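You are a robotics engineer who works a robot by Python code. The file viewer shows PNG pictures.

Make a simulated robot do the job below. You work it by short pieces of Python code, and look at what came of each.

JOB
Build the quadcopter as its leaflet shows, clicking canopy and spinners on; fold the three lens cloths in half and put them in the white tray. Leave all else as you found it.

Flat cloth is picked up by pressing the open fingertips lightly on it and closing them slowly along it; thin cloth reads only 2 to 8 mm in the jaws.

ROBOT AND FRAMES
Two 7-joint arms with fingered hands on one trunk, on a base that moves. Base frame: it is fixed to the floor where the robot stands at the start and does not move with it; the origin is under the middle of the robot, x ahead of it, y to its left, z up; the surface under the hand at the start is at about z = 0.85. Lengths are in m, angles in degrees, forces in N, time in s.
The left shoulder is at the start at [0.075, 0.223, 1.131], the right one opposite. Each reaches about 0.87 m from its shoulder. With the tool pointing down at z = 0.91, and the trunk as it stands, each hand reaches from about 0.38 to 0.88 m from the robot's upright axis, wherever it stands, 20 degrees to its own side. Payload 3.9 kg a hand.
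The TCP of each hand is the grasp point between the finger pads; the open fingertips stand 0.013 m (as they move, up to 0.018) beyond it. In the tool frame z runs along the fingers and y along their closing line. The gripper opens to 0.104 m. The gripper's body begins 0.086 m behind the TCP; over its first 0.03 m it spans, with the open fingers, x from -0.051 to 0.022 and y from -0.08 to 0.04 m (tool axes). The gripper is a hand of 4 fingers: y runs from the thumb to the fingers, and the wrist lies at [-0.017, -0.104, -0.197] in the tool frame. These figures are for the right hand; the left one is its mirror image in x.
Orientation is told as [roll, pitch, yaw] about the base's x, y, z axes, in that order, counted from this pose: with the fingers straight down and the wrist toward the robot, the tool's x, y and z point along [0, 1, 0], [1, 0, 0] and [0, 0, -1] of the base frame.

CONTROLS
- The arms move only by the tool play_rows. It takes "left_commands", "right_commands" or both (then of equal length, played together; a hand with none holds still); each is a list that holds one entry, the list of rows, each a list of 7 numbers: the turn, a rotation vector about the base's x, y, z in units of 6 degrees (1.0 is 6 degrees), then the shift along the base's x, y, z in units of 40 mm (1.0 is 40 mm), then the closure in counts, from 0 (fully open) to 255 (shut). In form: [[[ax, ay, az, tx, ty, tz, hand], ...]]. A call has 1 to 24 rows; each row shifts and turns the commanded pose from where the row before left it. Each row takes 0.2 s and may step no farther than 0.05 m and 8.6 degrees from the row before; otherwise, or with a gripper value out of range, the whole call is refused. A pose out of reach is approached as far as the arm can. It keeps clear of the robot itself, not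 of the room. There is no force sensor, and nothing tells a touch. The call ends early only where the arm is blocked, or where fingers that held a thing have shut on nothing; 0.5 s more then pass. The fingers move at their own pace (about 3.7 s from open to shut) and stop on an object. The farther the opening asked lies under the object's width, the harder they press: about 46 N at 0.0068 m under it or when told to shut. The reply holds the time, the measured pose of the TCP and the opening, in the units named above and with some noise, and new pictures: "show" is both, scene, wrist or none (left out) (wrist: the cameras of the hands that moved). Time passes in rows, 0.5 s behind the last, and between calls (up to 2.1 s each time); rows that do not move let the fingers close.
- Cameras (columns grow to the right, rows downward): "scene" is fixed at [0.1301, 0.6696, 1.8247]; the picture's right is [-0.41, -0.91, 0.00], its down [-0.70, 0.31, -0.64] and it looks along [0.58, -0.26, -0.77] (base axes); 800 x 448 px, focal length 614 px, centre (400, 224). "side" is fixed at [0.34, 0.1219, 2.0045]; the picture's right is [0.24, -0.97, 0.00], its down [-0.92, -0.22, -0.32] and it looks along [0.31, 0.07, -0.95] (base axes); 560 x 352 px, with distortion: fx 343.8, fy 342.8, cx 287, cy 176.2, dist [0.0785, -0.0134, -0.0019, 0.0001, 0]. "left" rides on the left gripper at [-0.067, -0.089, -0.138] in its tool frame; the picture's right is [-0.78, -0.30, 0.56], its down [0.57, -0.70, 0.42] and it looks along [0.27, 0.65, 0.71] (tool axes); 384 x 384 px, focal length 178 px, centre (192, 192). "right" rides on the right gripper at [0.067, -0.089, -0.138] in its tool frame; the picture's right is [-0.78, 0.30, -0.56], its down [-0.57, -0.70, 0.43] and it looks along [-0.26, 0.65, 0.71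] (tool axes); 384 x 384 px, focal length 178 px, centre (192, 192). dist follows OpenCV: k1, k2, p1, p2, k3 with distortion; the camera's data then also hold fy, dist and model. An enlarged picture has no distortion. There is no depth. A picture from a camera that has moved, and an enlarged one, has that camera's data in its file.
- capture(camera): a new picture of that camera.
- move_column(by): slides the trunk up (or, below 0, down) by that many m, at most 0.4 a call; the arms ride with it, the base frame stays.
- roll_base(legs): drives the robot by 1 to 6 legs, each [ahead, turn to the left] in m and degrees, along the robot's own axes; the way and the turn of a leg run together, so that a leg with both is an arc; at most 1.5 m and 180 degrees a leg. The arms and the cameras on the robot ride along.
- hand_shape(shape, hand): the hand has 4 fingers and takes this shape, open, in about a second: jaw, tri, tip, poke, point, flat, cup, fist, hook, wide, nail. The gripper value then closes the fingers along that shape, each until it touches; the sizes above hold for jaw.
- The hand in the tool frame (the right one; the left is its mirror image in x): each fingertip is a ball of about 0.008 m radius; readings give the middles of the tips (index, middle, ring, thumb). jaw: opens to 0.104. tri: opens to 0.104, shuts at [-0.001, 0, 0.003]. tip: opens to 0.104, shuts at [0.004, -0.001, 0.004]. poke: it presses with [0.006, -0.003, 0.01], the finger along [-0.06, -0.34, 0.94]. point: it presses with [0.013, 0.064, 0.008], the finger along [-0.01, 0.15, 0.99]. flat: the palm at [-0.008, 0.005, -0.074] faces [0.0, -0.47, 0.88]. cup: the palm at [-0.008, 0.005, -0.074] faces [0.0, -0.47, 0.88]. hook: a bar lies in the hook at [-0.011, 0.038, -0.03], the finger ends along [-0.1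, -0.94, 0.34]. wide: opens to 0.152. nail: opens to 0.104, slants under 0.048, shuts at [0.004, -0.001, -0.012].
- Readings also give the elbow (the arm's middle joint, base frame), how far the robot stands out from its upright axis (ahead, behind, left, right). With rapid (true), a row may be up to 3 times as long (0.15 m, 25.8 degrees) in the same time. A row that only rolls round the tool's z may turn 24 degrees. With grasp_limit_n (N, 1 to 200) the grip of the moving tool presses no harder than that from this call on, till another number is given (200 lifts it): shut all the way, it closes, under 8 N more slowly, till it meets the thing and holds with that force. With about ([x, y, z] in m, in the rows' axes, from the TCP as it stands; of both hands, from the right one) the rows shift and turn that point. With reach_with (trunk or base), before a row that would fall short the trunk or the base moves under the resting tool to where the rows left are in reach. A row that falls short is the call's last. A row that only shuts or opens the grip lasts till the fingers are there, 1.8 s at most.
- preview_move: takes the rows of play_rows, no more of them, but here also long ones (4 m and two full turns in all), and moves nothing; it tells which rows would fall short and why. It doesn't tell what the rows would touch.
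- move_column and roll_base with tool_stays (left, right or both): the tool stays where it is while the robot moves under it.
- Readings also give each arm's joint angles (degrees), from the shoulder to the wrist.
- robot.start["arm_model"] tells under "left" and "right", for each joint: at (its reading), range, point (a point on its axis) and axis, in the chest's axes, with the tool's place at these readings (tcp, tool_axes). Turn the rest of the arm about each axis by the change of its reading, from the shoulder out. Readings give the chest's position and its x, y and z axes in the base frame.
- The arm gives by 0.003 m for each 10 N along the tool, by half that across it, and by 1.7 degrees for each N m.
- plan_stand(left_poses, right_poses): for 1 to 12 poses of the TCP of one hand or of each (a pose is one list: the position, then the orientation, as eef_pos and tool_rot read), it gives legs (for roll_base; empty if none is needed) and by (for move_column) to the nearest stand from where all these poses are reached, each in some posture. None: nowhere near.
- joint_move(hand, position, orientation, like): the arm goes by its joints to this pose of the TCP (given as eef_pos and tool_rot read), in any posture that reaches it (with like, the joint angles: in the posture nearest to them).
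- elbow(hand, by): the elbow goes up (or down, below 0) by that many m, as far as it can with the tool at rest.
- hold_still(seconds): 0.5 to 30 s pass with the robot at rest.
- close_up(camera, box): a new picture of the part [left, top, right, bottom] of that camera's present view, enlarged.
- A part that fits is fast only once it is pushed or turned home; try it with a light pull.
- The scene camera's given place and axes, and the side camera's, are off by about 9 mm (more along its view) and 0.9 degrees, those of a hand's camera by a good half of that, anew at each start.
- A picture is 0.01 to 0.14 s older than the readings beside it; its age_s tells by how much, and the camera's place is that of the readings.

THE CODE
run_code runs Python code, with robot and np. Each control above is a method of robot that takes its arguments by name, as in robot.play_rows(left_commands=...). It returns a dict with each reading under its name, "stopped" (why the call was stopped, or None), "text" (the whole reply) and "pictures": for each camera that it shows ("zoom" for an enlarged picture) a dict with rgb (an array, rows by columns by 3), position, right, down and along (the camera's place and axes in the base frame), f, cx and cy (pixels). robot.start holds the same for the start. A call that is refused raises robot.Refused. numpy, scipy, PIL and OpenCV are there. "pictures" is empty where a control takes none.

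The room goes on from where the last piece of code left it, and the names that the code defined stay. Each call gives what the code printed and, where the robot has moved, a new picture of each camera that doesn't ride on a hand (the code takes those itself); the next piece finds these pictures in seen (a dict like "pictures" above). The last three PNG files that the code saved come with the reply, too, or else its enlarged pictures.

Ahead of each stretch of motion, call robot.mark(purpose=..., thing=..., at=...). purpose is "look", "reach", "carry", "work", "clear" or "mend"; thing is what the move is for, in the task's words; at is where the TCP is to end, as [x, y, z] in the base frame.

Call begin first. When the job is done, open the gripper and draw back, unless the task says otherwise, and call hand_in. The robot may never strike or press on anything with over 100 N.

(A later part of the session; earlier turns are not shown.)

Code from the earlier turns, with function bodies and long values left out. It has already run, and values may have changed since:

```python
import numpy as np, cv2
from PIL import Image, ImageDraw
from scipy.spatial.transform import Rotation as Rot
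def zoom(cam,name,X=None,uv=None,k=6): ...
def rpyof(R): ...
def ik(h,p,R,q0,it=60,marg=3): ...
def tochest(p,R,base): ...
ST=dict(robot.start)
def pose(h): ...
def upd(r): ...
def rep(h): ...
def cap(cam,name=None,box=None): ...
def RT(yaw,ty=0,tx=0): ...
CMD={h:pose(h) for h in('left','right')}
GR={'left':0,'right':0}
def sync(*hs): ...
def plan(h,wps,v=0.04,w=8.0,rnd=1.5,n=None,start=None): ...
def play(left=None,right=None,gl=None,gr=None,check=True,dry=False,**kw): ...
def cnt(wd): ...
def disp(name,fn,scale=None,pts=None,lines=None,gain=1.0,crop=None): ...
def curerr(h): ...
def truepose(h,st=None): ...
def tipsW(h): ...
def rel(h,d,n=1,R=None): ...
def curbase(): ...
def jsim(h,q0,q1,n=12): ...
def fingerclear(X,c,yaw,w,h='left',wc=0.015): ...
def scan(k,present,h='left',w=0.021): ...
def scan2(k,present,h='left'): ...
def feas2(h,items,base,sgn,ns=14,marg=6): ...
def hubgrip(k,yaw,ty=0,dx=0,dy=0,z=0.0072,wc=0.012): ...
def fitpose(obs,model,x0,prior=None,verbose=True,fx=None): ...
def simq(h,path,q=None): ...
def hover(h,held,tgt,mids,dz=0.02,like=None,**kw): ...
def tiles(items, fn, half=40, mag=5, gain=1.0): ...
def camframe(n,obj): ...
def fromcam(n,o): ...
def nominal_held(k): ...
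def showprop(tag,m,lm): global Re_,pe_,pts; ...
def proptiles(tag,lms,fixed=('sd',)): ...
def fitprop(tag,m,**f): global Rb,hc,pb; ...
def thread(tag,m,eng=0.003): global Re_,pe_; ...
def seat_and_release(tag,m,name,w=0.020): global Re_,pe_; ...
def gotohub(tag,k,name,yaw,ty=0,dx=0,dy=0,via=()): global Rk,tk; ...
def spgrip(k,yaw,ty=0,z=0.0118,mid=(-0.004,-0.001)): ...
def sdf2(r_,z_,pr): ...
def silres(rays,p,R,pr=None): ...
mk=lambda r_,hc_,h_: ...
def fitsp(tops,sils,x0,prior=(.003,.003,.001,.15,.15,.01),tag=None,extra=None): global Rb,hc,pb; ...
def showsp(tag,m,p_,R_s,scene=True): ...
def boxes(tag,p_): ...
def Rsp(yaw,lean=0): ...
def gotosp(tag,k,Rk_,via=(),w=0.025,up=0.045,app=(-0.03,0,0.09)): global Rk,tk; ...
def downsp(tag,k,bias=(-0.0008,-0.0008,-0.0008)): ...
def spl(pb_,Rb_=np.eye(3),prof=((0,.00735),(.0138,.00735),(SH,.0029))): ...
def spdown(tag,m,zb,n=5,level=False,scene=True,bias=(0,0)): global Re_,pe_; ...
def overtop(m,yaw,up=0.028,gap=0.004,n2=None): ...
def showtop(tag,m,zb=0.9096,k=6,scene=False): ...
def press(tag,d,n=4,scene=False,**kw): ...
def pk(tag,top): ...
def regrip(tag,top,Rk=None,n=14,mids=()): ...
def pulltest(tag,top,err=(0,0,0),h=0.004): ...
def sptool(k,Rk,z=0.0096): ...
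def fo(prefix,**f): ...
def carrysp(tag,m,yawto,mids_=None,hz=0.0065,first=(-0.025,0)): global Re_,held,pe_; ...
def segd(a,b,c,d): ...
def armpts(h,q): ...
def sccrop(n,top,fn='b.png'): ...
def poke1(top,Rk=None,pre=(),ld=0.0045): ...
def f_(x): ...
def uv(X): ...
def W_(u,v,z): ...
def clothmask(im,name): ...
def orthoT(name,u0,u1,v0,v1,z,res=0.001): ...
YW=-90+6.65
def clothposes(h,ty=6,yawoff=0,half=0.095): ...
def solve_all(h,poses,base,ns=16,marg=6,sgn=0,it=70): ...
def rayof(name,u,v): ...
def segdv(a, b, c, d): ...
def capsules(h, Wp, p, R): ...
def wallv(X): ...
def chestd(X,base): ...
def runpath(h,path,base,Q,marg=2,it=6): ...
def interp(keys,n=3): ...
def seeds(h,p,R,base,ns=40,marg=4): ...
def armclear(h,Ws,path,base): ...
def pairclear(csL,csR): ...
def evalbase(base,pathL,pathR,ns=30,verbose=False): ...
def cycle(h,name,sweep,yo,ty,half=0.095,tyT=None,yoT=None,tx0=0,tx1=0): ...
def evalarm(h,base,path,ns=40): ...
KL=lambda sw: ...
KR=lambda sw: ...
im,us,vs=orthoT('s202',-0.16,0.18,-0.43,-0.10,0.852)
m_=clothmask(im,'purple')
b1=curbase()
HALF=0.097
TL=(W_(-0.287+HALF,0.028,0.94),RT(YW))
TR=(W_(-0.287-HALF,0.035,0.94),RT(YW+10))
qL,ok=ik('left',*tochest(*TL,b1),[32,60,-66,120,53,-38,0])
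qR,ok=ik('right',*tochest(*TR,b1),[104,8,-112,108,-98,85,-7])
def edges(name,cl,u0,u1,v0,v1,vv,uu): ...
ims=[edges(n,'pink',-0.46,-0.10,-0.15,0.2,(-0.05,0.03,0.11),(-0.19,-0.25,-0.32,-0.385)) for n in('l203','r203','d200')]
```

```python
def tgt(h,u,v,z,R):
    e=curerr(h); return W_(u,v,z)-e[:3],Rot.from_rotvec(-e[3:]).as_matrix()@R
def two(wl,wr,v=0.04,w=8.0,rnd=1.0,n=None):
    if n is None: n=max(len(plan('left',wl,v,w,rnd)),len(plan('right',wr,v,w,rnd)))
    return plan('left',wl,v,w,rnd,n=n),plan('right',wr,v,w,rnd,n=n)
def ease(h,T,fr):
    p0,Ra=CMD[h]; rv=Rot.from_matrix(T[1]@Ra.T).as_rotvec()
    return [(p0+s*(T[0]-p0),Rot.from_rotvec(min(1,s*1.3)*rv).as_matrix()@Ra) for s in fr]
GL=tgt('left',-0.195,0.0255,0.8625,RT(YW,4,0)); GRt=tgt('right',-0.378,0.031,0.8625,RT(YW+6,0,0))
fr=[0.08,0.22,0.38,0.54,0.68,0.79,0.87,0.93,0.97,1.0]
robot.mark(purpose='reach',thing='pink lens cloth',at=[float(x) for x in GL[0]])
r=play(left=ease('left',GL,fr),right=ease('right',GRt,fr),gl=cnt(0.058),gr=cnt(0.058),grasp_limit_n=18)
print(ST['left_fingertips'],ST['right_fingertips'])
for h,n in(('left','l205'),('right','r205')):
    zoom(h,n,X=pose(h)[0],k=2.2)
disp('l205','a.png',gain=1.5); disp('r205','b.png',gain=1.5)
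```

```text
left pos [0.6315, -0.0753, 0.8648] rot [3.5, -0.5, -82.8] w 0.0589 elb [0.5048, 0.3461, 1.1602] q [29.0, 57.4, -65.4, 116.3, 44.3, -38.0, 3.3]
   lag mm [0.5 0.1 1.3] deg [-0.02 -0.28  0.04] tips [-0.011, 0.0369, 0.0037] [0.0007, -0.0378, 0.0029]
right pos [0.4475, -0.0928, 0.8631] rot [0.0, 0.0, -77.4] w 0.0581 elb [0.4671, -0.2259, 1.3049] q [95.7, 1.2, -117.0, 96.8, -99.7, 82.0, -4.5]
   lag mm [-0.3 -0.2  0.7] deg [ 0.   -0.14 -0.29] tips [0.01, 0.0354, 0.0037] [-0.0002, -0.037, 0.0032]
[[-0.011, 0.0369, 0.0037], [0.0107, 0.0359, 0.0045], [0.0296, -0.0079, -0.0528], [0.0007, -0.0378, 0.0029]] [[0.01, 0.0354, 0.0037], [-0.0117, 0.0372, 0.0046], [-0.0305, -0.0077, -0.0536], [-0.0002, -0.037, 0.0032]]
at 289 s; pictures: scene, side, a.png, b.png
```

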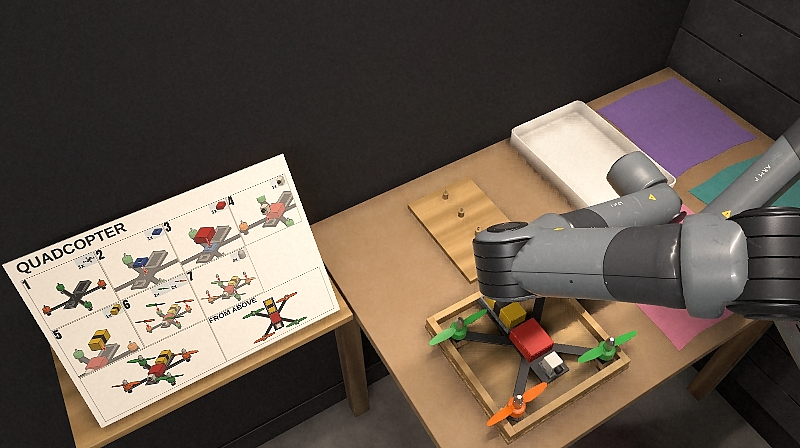

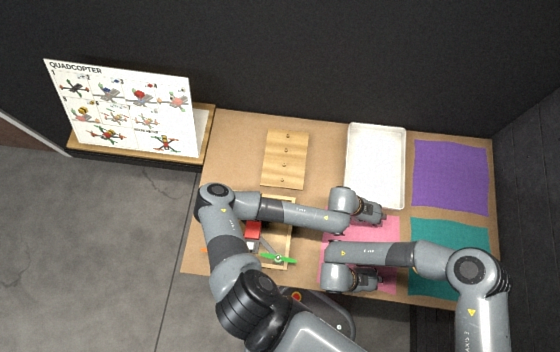

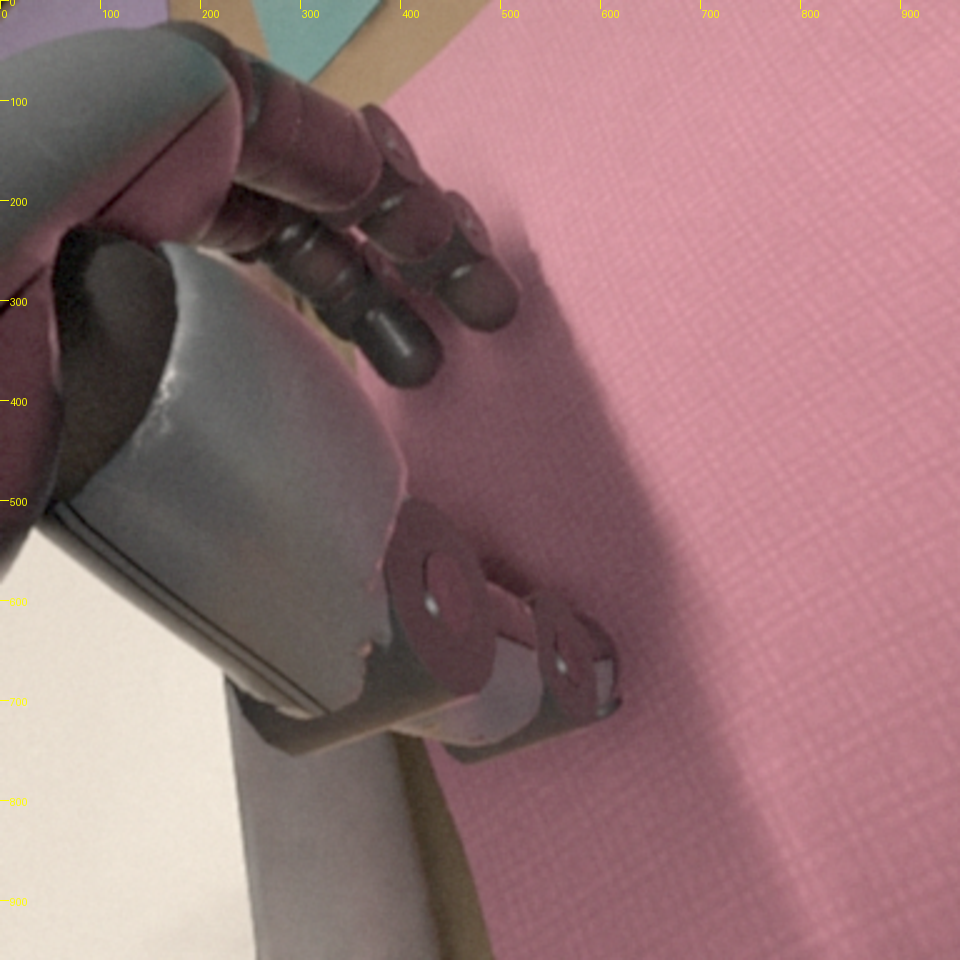

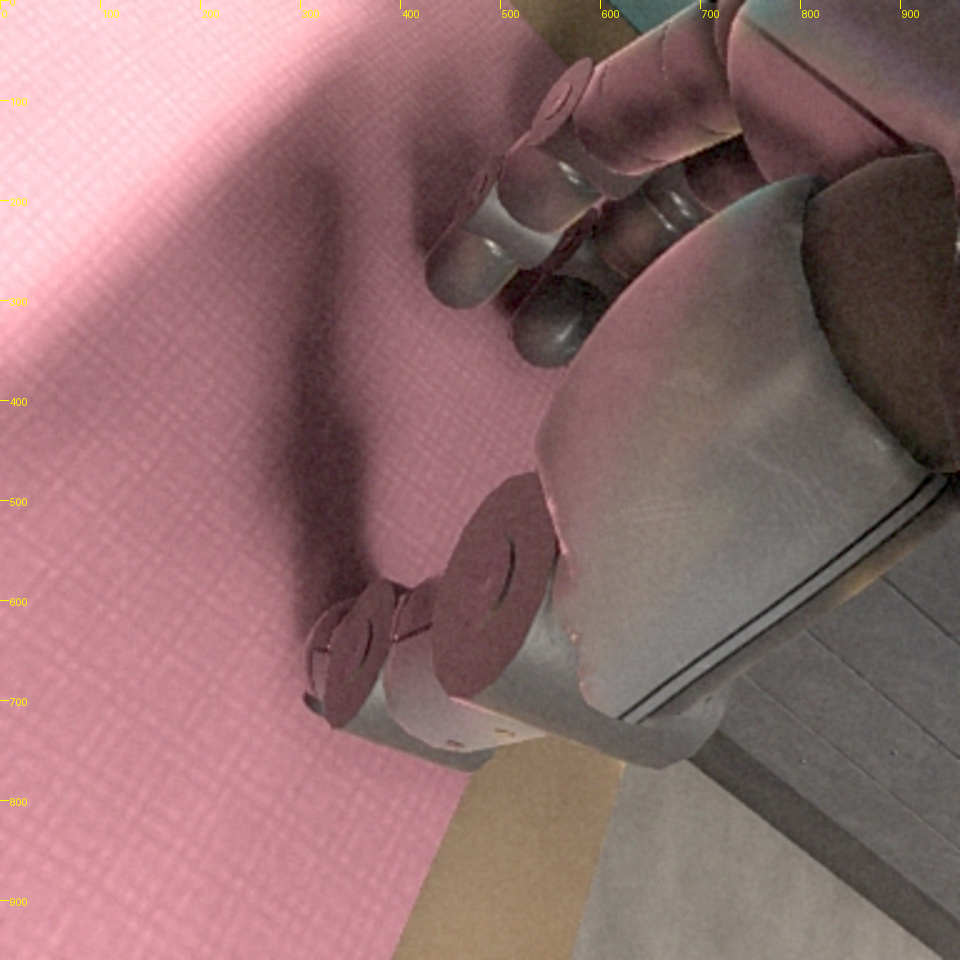

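```python
robot.mark(purpose='work',thing='pink lens cloth',at=[float(x) for x in CMD['left'][0]])
r=play(left=rel('left',[0,0,-0.0015]),right=rel('right',[0,0,-0.0015]))
print(ST['left_fingertips'],ST['right_fingertips'],ST['chest position'])
```

```text
left pos [0.6315, -0.0755, 0.8645] rot [3.4, -0.7, -82.7] w 0.0586 elb [0.505, 0.346, 1.159] q [28.9, 57.4, -65.4, 116.2, 44.2, -37.8, 3.2]
   lag mm [ 0.5 -0.1  2.5] deg [-0.23 -0.21  0.14] tips [-0.011, 0.0369, 0.0037] [0.0007, -0.0378, 0.0029]
right pos [0.4475, -0.0927, 0.8628] rot [0.0, -0.2, -77.4] w 0.0578 elb [0.466, -0.2259, 1.3051] q [95.7, 1.0, -117.1, 96.6, -99.6, 82.2, -4.5]
   lag mm [-0.3 -0.1  1.9] deg [-0.19 -0.19 -0.29] tips [0.01, 0.0354, 0.0037] [0.0005, -0.0378, 0.0031]
[[-0.011, 0.0369, 0.0037], [0.0107, 0.0359, 0.0045], [0.0296, -0.0079, -0.0528], [0.0007, -0.0378, 0.0029]] [[0.01, 0.0354, 0.0037], [-0.0117, 0.0372, 0.0046], [-0.0305, -0.0077, -0.0536], [0.0005, -0.0378, 0.0031]] [0.1629, 0.0001, 1.3017]
at 290 s; pictures: scene, side
```

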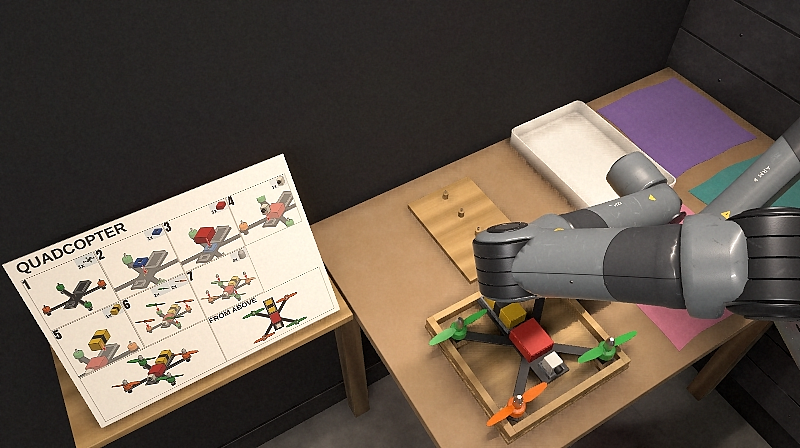

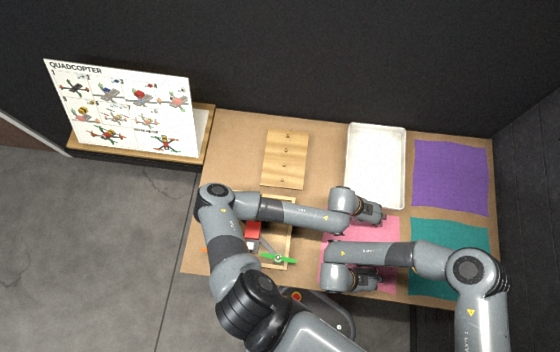

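```python
g=[cnt(w) for w in(0.050,0.042,0.034)]
r=play(left=rel('left',[0,0,0],3),right=rel('right',[0,0,0],3),gl=g,gr=g)
print(ST['left_fingertips'],ST['right_fingertips'],ST['clock'])
cap('left','l206'); cap('right','r206'); disp('l206','a.png',gain=1.3); disp('r206','b.png',gain=1.3)
```

```text
STOPPED: stopped in row 2 (left hand): the held thing left the tool; the commanded pose is now the measured one
left pos [0.6316, -0.0748, 0.8652] rot [3.4, -0.7, -82.7] w 0.0413 elb [0.5048, 0.3469, 1.1601] q [28.9, 57.5, -65.3, 116.4, 44.3, -37.8, 3.2]
   lag mm [0.6 0.6 3.2] deg [-0.23 -0.21  0.14] tips [-0.0095, 0.029, 0.0047] [0.0003, -0.0299, 0.0033]
right pos [0.4478, -0.0917, 0.8635] rot [0.0, 0.1, -77.3] w 0.0435 elb [0.467, -0.2258, 1.305] q [95.8, 1.2, -117.0, 96.8, -99.6, 82.0, -4.5]
   lag mm [-0.   0.9  2.6] deg [ 0.1  -0.12 -0.19] tips [0.0101, 0.0307, 0.0043] [-0.0001, -0.0302, 0.0037]
[[-0.0095, 0.029, 0.0047], [0.0107, 0.0293, 0.0035], [0.0299, -0.007, -0.0547], [0.0003, -0.0299, 0.0033]] [[0.0101, 0.0307, 0.0043], [-0.0107, 0.0289, 0.0042], [-0.0305, -0.0077, -0.0536], [-0.0001, -0.0302, 0.0037]] 291.9
at 292 s; pictures: scene, side, a.png, b.png
```

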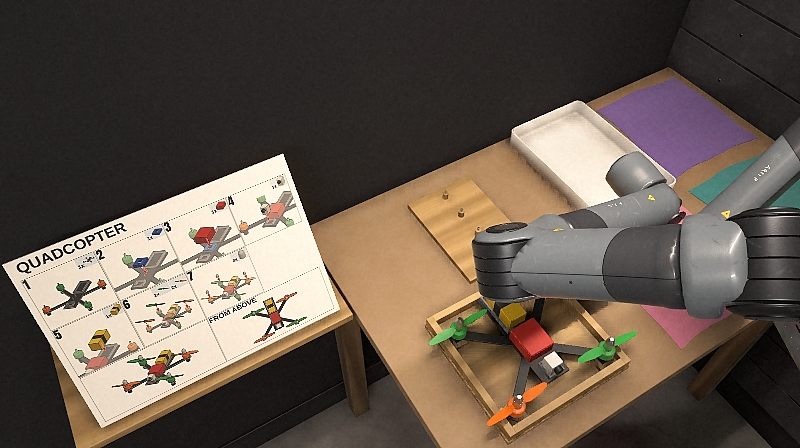

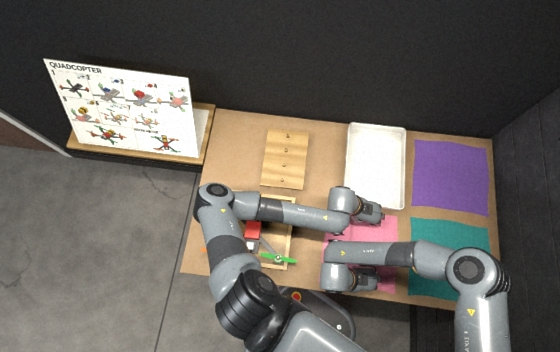

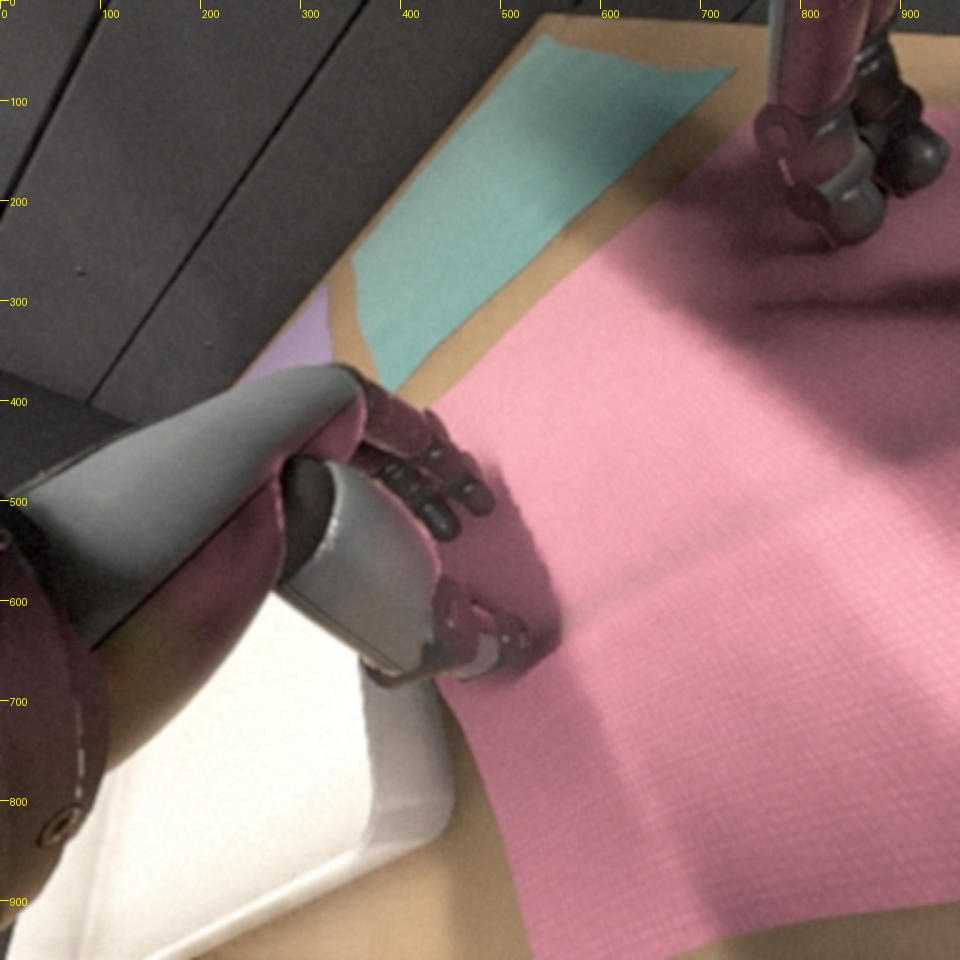

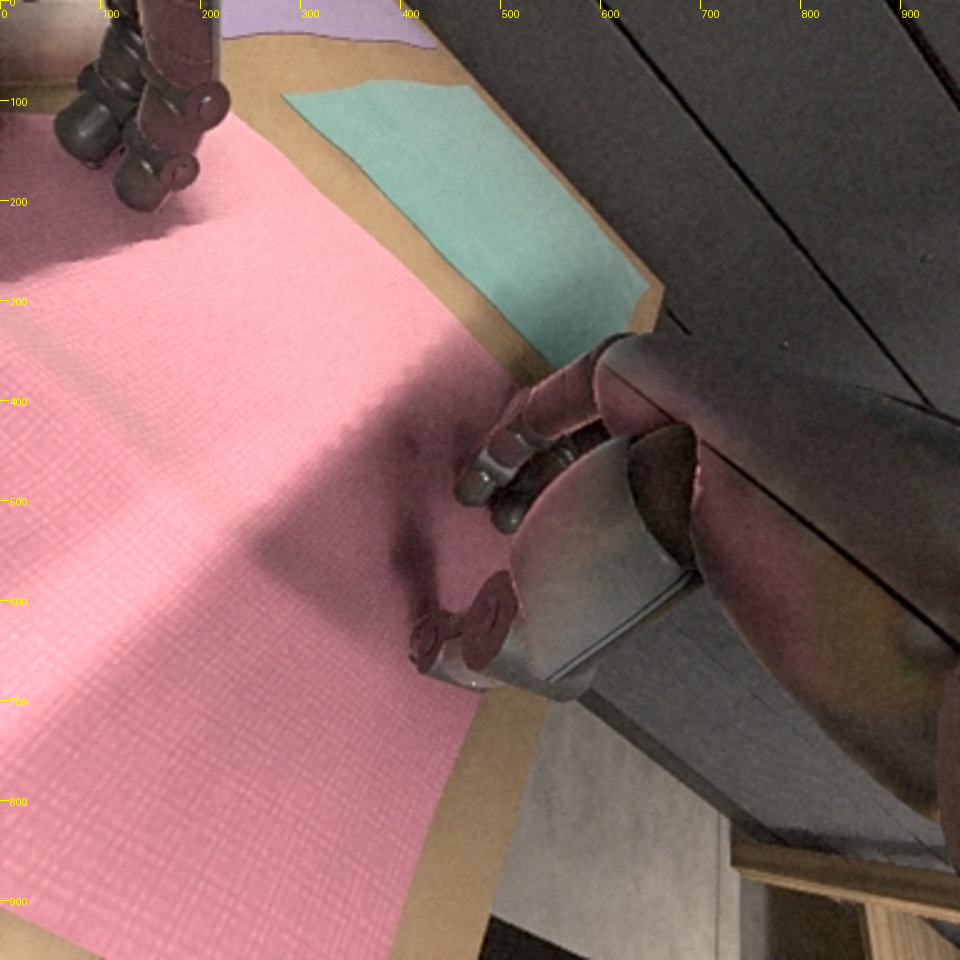

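```python
sync()
print(r['text'][:400])
for h,n in(('left','l207'),('right','r207')):
    zoom(h,n,X=pose(h)[0],k=2.2)
disp('l207','a.png',gain=1.5); disp('r207','b.png',gain=1.5)
cap('side','d207',[310,200,430,310])
ims=[edges(n,'pink',-0.46,-0.10,-0.15,0.2,(-0.05,0.03,0.11),(-0.175,-0.19,-0.25,-0.32,-0.385,-0.40)) for n in('l206','r206','d204','d207')]
Image.fromarray(np.concatenate(ims,1)).save('c.png')
```

```text
clock: 291.9
left_eef_pos: [0.6316, -0.0748, 0.8652]
left_tool_rot: [3.4, -0.7, -82.7]
left_grip_width: 0.0413
left_shape: tri
left_fingertips: [[-0.0095, 0.029, 0.0047], [0.0107, 0.0293, 0.0035], [0.0299, -0.007, -0.0547], [0.0003, -0.0299, 0.0033]]
left_joint angles: [28.9, 57.5, -65.3, 116.4, 44.3, -37.8, 3.2]
left_elbow: [0.5048, 0.3469, 1.1601]
right_eef_pos: [0.4478, -0.0917, 0.8635]
right_t
l206  u=-0.17:v -0.001..0.137 u=-0.19:v 0.002..0.140 u=-0.25:v -0.091..0.144 u=-0.32:v -0.090..0.086
 v=-0.05:u -0.333..-0.150 v=0.03:u -0.335..-0.189 v=0.11:u -0.297..-0.164
r206  u=-0.17:v -0.096..0.013 u=-0.19:v -0.099..0.030 u=-0.25:v -0.100..0.083 u=-0.32:v -0.097..0.144 u=-0.39:v 0.069..0.140 u=-0.40:v 0.065..0.135
 v=-0.05:u -0.331..-0.188 v=0.03:u -0.341..-0.190 v=0.11:u -0.408..-0.281
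d204  u=-0.17:v -0.095..0.011 u=-0.19:v -0.095..0.062 u=-0.25:v -0.088..0.150 u=-0.32:v 0.139..0.155 u=-0.39:v 0.144..0.157 u=-0.40:v 0.143..0.159
 v=-0.05:u -0.255..-0.187 v=0.03:u -0.266..-0.195 v=0.11:u -0.272..-0.213
d207  u=-0.17:v -0.089..-0.048 u=-0.19:v -0.089..-0.037 u=-0.25:v -0.093..0.087 u=-0.32:v 0.146..0.150
 v=-0.05:u -0.256..-0.167 v=0.03:u -0.267..-0.215 v=0.11:u -0.271..-0.260
at 292 s; pictures: a.png, b.png, c.png
```

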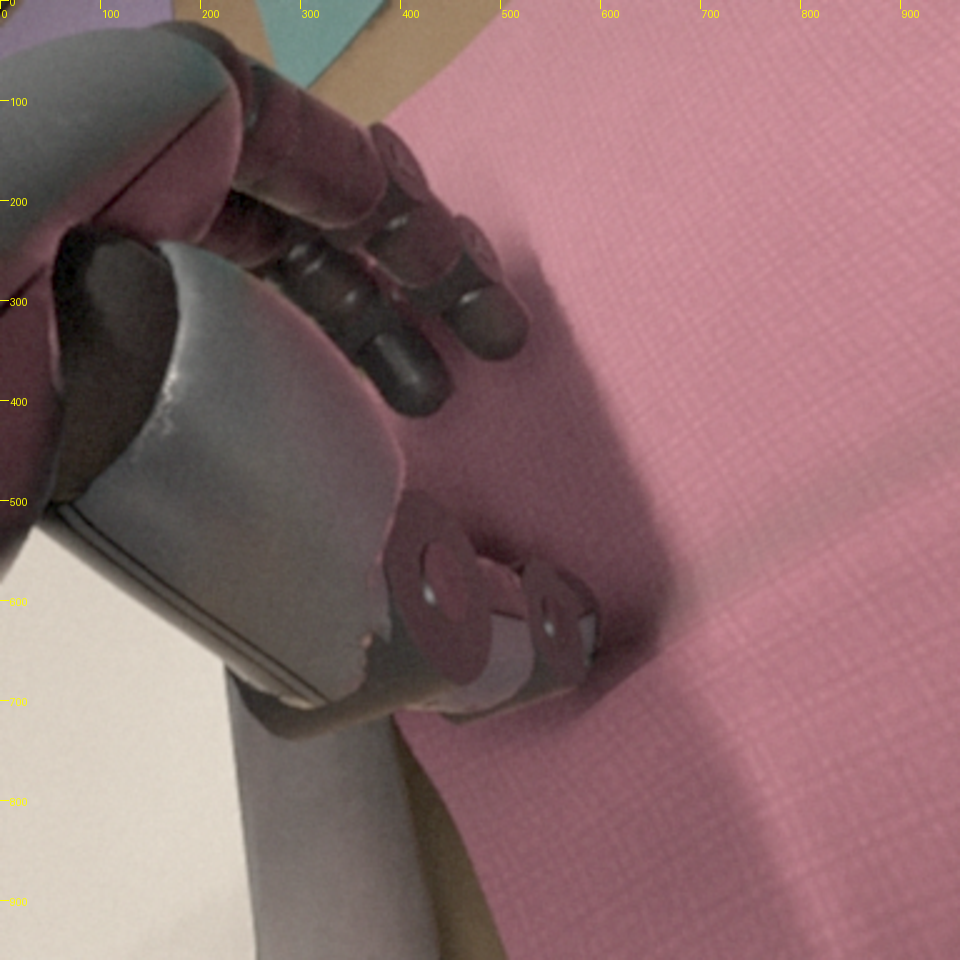

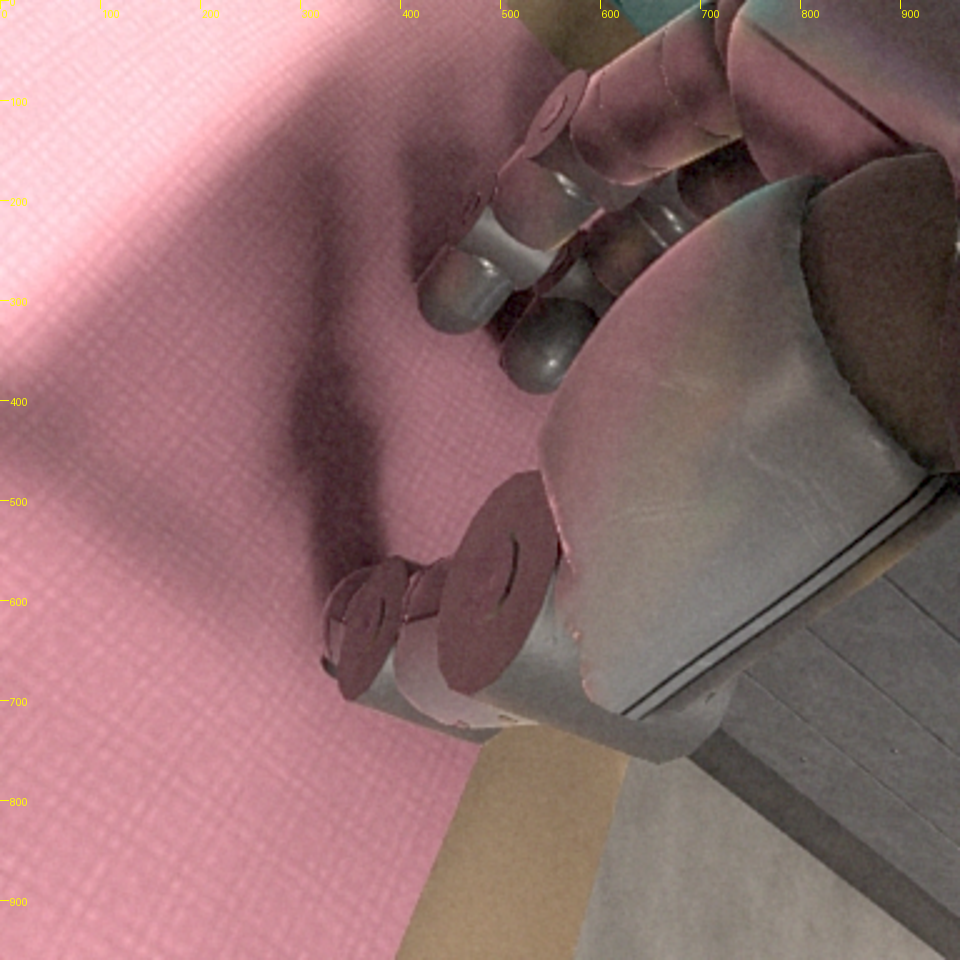

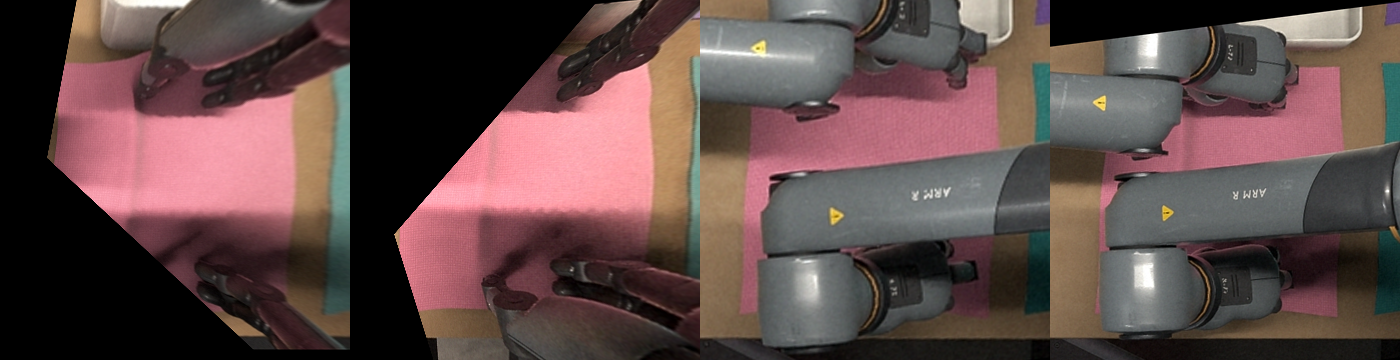

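```python
GR['left']=GR['right']=cnt(0.042)
L=rel('left',[0,0,-0.0028]); Rr=rel('right',[0,0,-0.0028])
r=play(left=L*3,right=Rr*3,gl=[cnt(0.042),255,255],gr=[cnt(0.042),255,255])
print(ST['left_fingertips'],ST['right_fingertips'],ST['clock'])
cap('left','l208'); cap('right','r208'); disp('l208','a.png',gain=1.3); disp('r208','b.png',gain=1.3)
```

```text
STOPPED: stopped in row 3 (left hand): the held thing left the tool; the commanded pose is now the measured one
left pos [0.6315, -0.0768, 0.864] rot [3.4, -1.1, -82.7] w 0.0 elb [0.5039, 0.3459, 1.1581] q [28.7, 57.3, -65.3, 116.2, 44.1, -37.4, 3.2]
   lag mm [-0.1 -2.   1.6] deg [-0.4  -0.05  0.  ] tips [-0.0081, 0.0181, 0.0032] [-0.0021, 0.0096, -0.0023]
right pos [0.448, -0.0939, 0.8642] rot [0.1, -0.4, -77.5] w 0.007 elb [0.467, -0.226, 1.3061] q [95.9, 1.1, -117.1, 96.8, -99.6, 82.4, -4.2]
   lag mm [ 0.2 -2.2  3.5] deg [-0.47 -0.21 -0.2 ] tips [0.0082, 0.011, 0.0031] [0.001, -0.0024, -0.0009]
[[-0.0081, 0.0181, 0.0032], [0.0109, -0.0075, -0.0001], [0.0299, -0.0067, -0.0609], [-0.0021, 0.0096, -0.0023]] [[0.0082, 0.011, 0.0031], [-0.0103, 0.0087, 0.0039], [-0.0302, -0.0048, -0.0648], [0.001, -0.0024, -0.0009]] 295.8
at 296 s; pictures: scene, side, a.png, b.png
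```

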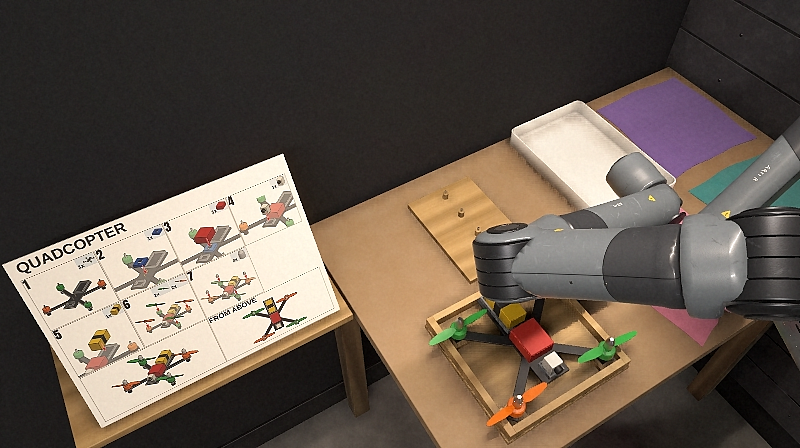

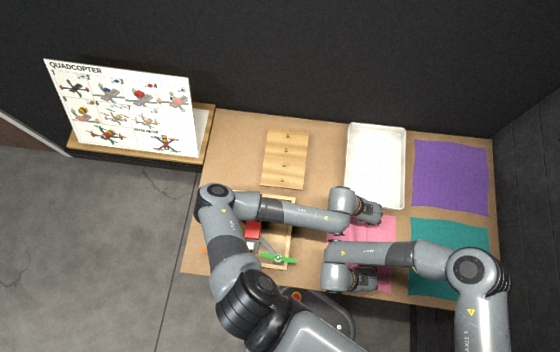

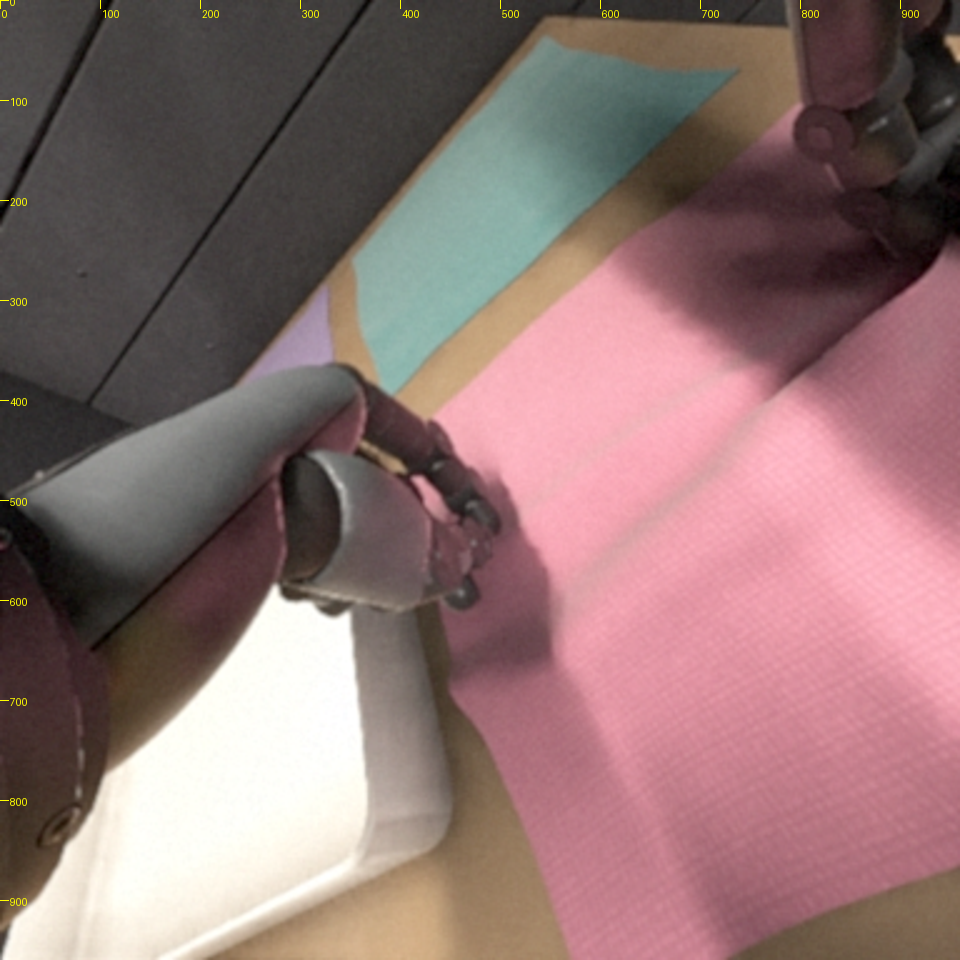

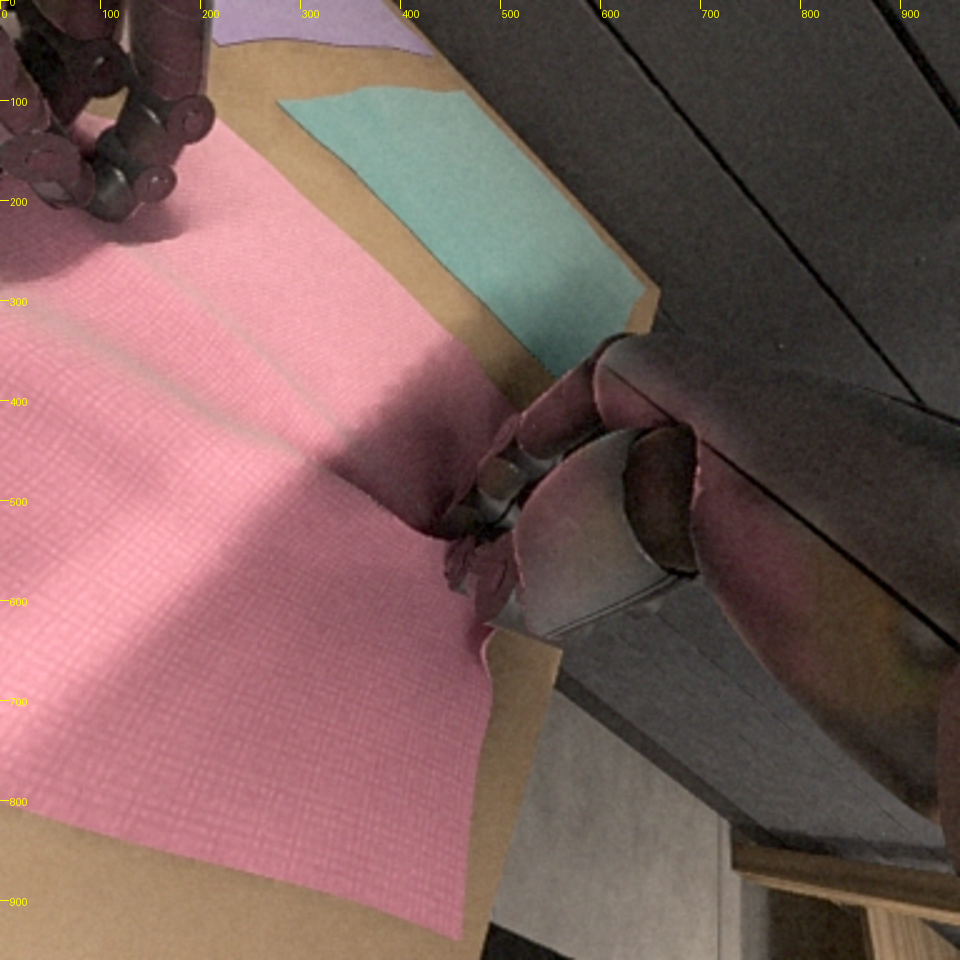

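```python
sync()
for h,n in(('left','l209'),('right','r209')):
    zoom(h,n,X=pose(h)[0],k=2.5)
disp('l209','a.png',gain=1.6); disp('r209','b.png',gain=1.6)
cap('side','d209',[310,200,430,310])
ims=[edges(n,'pink',-0.46,-0.10,-0.15,0.2,(-0.05,0.03,0.11),(-0.175,-0.19,-0.25,-0.32,-0.385,-0.40)) for n in('l208','r208','d209')]
Image.fromarray(np.concatenate(ims,1)).resize((1575,540)).save('c.png')
```

```text
l208  u=-0.17:v 0.032..0.113 u=-0.19:v 0.020..0.137 u=-0.25:v -0.084..0.139 u=-0.32:v -0.083..0.083
 v=-0.05:u -0.334..-0.197 v=0.03:u -0.369..-0.165 v=0.11:u -0.295..-0.175
r208  u=-0.17:v -0.090..-0.057 u=-0.19:v -0.092..0.028 u=-0.25:v -0.092..0.081 u=-0.32:v -0.091..0.135 u=-0.39:v 0.034..0.124 u=-0.40:v 0.052..0.122
 v=-0.05:u -0.327..-0.180 v=0.03:u -0.373..-0.192 v=0.11:u -0.425..-0.283
d209  u=-0.17:v -0.084..-0.039 u=-0.19:v -0.084..-0.037 u=-0.25:v -0.085..0.086
 v=-0.05:u -0.256..-0.168 v=0.03:u -0.267..-0.205 v=0.11:u -0.271..-0.261
at 296 s; pictures: a.png, b.png, c.png
```

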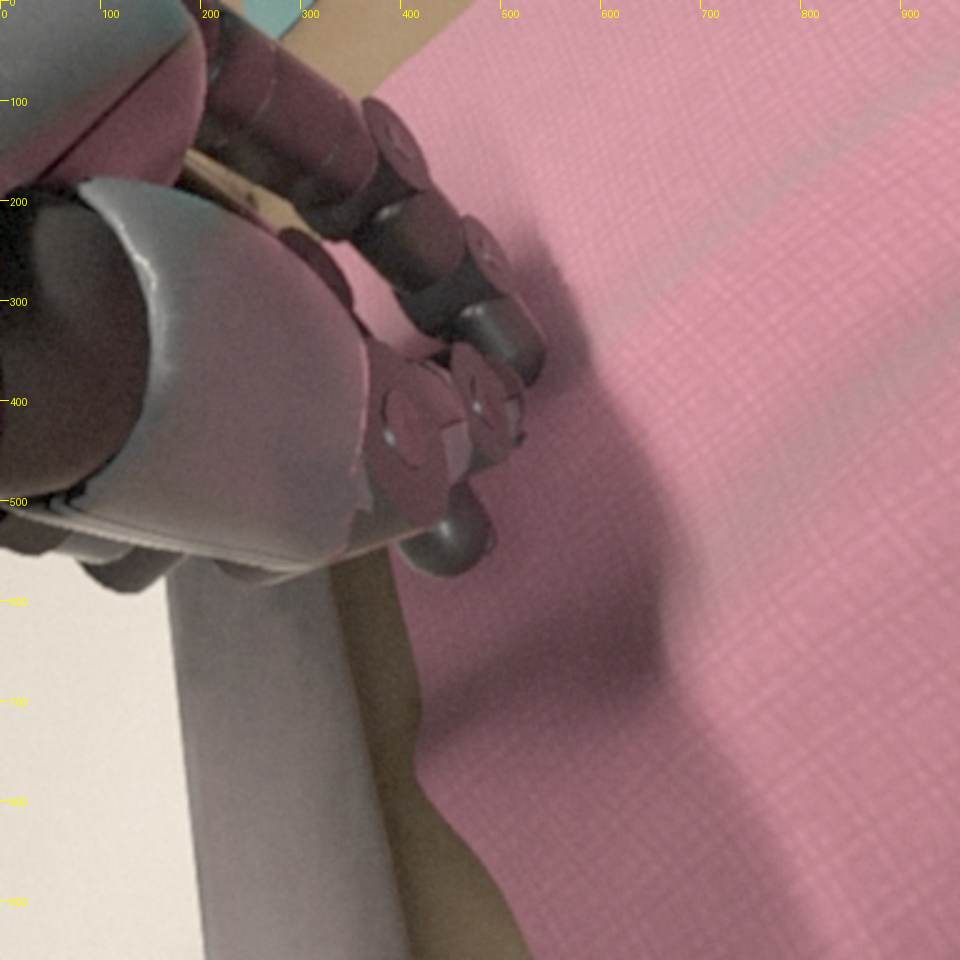

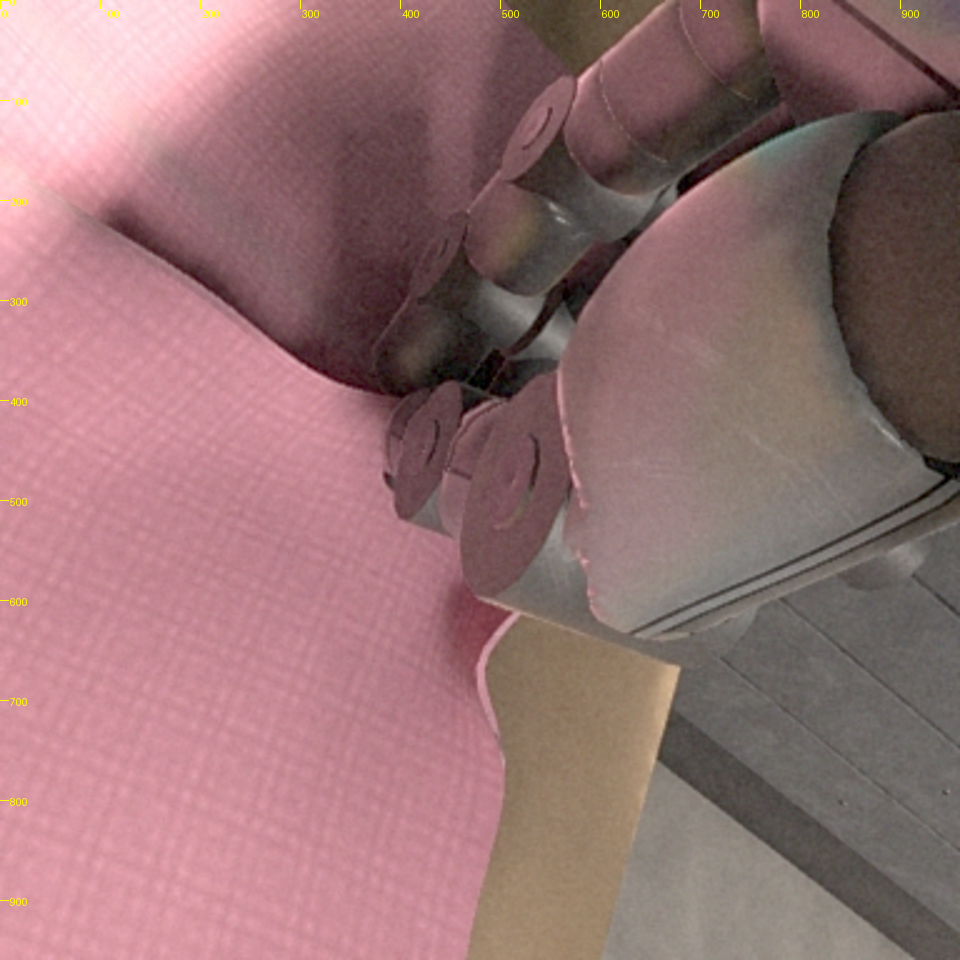

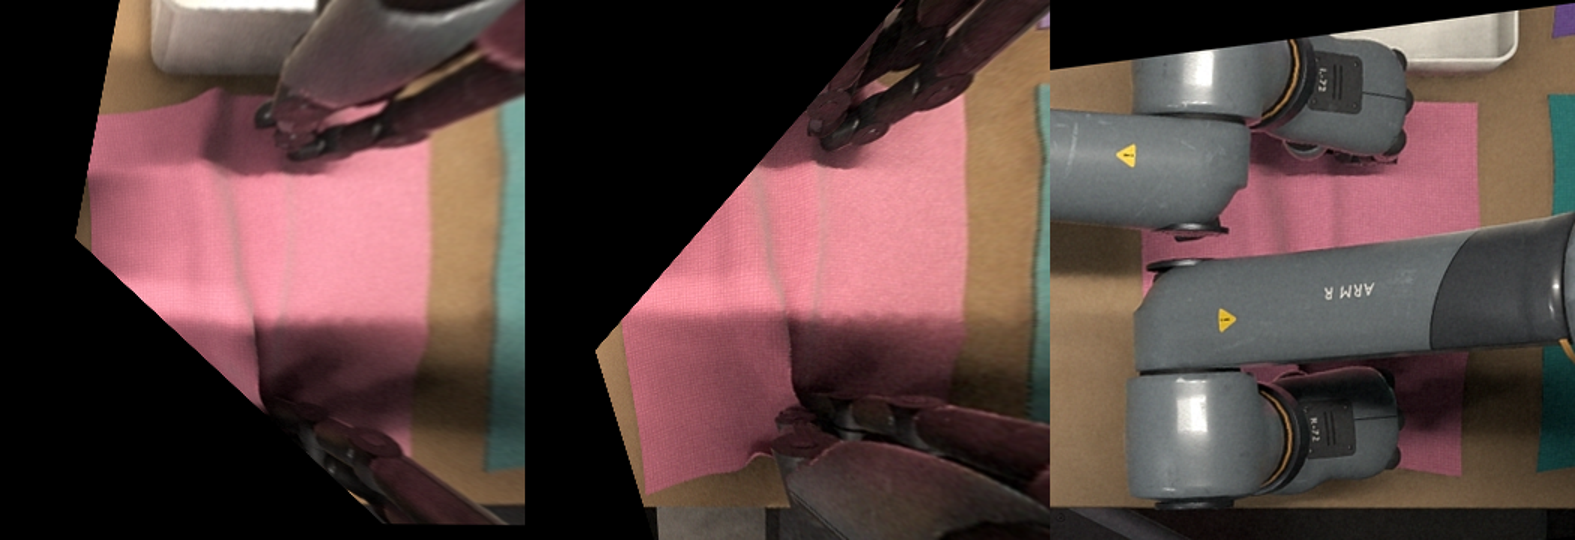

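```python
robot.mark(purpose='mend',thing='pink lens cloth',at=[float(x) for x in CMD['left'][0]])
GR['left']=GR['right']=255
pl,pr=CMD['left'],CMD['right']
up=lambda P_,dz:(P_[0]+[0,0,dz],P_[1])
L=[up(pl,0.003),up(pl,0.008),up(pl,0.014),up(pl,0.016),up(pl,0.016),up(pl,0.016)]; Rr=[up(pr,0.001),up(pr,0.002),up(pr,0.006),up(pr,0.012),up(pr,0.016),up(pr,0.016)]
r=play(left=L,right=Rr,gl=0,gr=0)
print(ST['left_fingertips'],ST['right_fingertips'],ST['clock'])
cap('left','l210'); cap('right','r210'); disp('l210','a.png',gain=1.3); disp('r210','b.png',gain=1.3)
cap('side','d210',[310,200,430,310])
ims=[edges(n,'pink',-0.46,-0.10,-0.15,0.2,(-0.05,0.03,0.11),(-0.175,-0.19,-0.25,-0.32,-0.385,-0.40)) for n in('l210','r210','d210')]
Image.fromarray(np.concatenate(ims,1)).resize((1575,540)).save('c.png')
```

```text
left pos [0.6319, -0.0774, 0.8792] rot [3.4, -1.0, -82.8] w 0.0961 elb [0.507, 0.3489, 1.165] q [29.5, 58.6, -64.4, 118.3, 45.2, -38.8, 3.8]
   lag mm [ 0.4 -0.6 -0.8] deg [ 0.1   0.01 -0.1 ] tips [-0.0124, 0.0566, 0.0039] [0.0, -0.06, 0.0011]
right pos [0.4487, -0.0938, 0.8784] rot [0.1, -0.3, -77.4] w 0.094 elb [0.467, -0.2299, 1.317] q [97.6, 2.6, -115.7, 98.9, -98.7, 83.0, -4.3]
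   lag mm [ 0.7  0.1 -1.8] deg [0.1  0.02 0.1 ] tips [0.012, 0.0596, 0.0031] [-0.0002, -0.0599, 0.0012]
[[-0.0124, 0.0566, 0.0039], [0.0106, 0.06, 0.0041], [0.0303, -0.0065, -0.0542], [0.0, -0.06, 0.0011]] [[0.012, 0.0596, 0.0031], [-0.0113, 0.0603, 0.0043], [-0.0301, -0.007, -0.0543], [-0.0002, -0.0599, 0.0012]] 297.4
l210  u=-0.17:v -0.053..0.121 u=-0.19:v -0.095..0.127 u=-0.25:v -0.100..0.123 u=-0.32:v -0.100..0.084
 v=-0.05:u -0.337..-0.146 v=0.03:u -0.330..-0.173 v=0.11:u -0.296..-0.175
r210  u=-0.17:v -0.099..0.018 u=-0.19:v -0.100..0.031 u=-0.25:v -0.108..0.084 u=-0.32:v -0.106..0.122 u=-0.39:v -0.045..0.116 u=-0.40:v -0.062..0.114
 v=-0.05:u -0.410..-0.146 v=0.03:u -0.394..-0.188 v=0.11:u -0.426..-0.280
d210  u=-0.17:v -0.092..-0.069 u=-0.19:v -0.094..-0.047 u=-0.25:v -0.077..0.123
 v=-0.05:u -0.253..-0.185 v=0.03:u -0.264..-0.211 v=0.11:u -0.268..-0.257
at 299 s; pictures: scene, side, a.png, b.png, c.png
```

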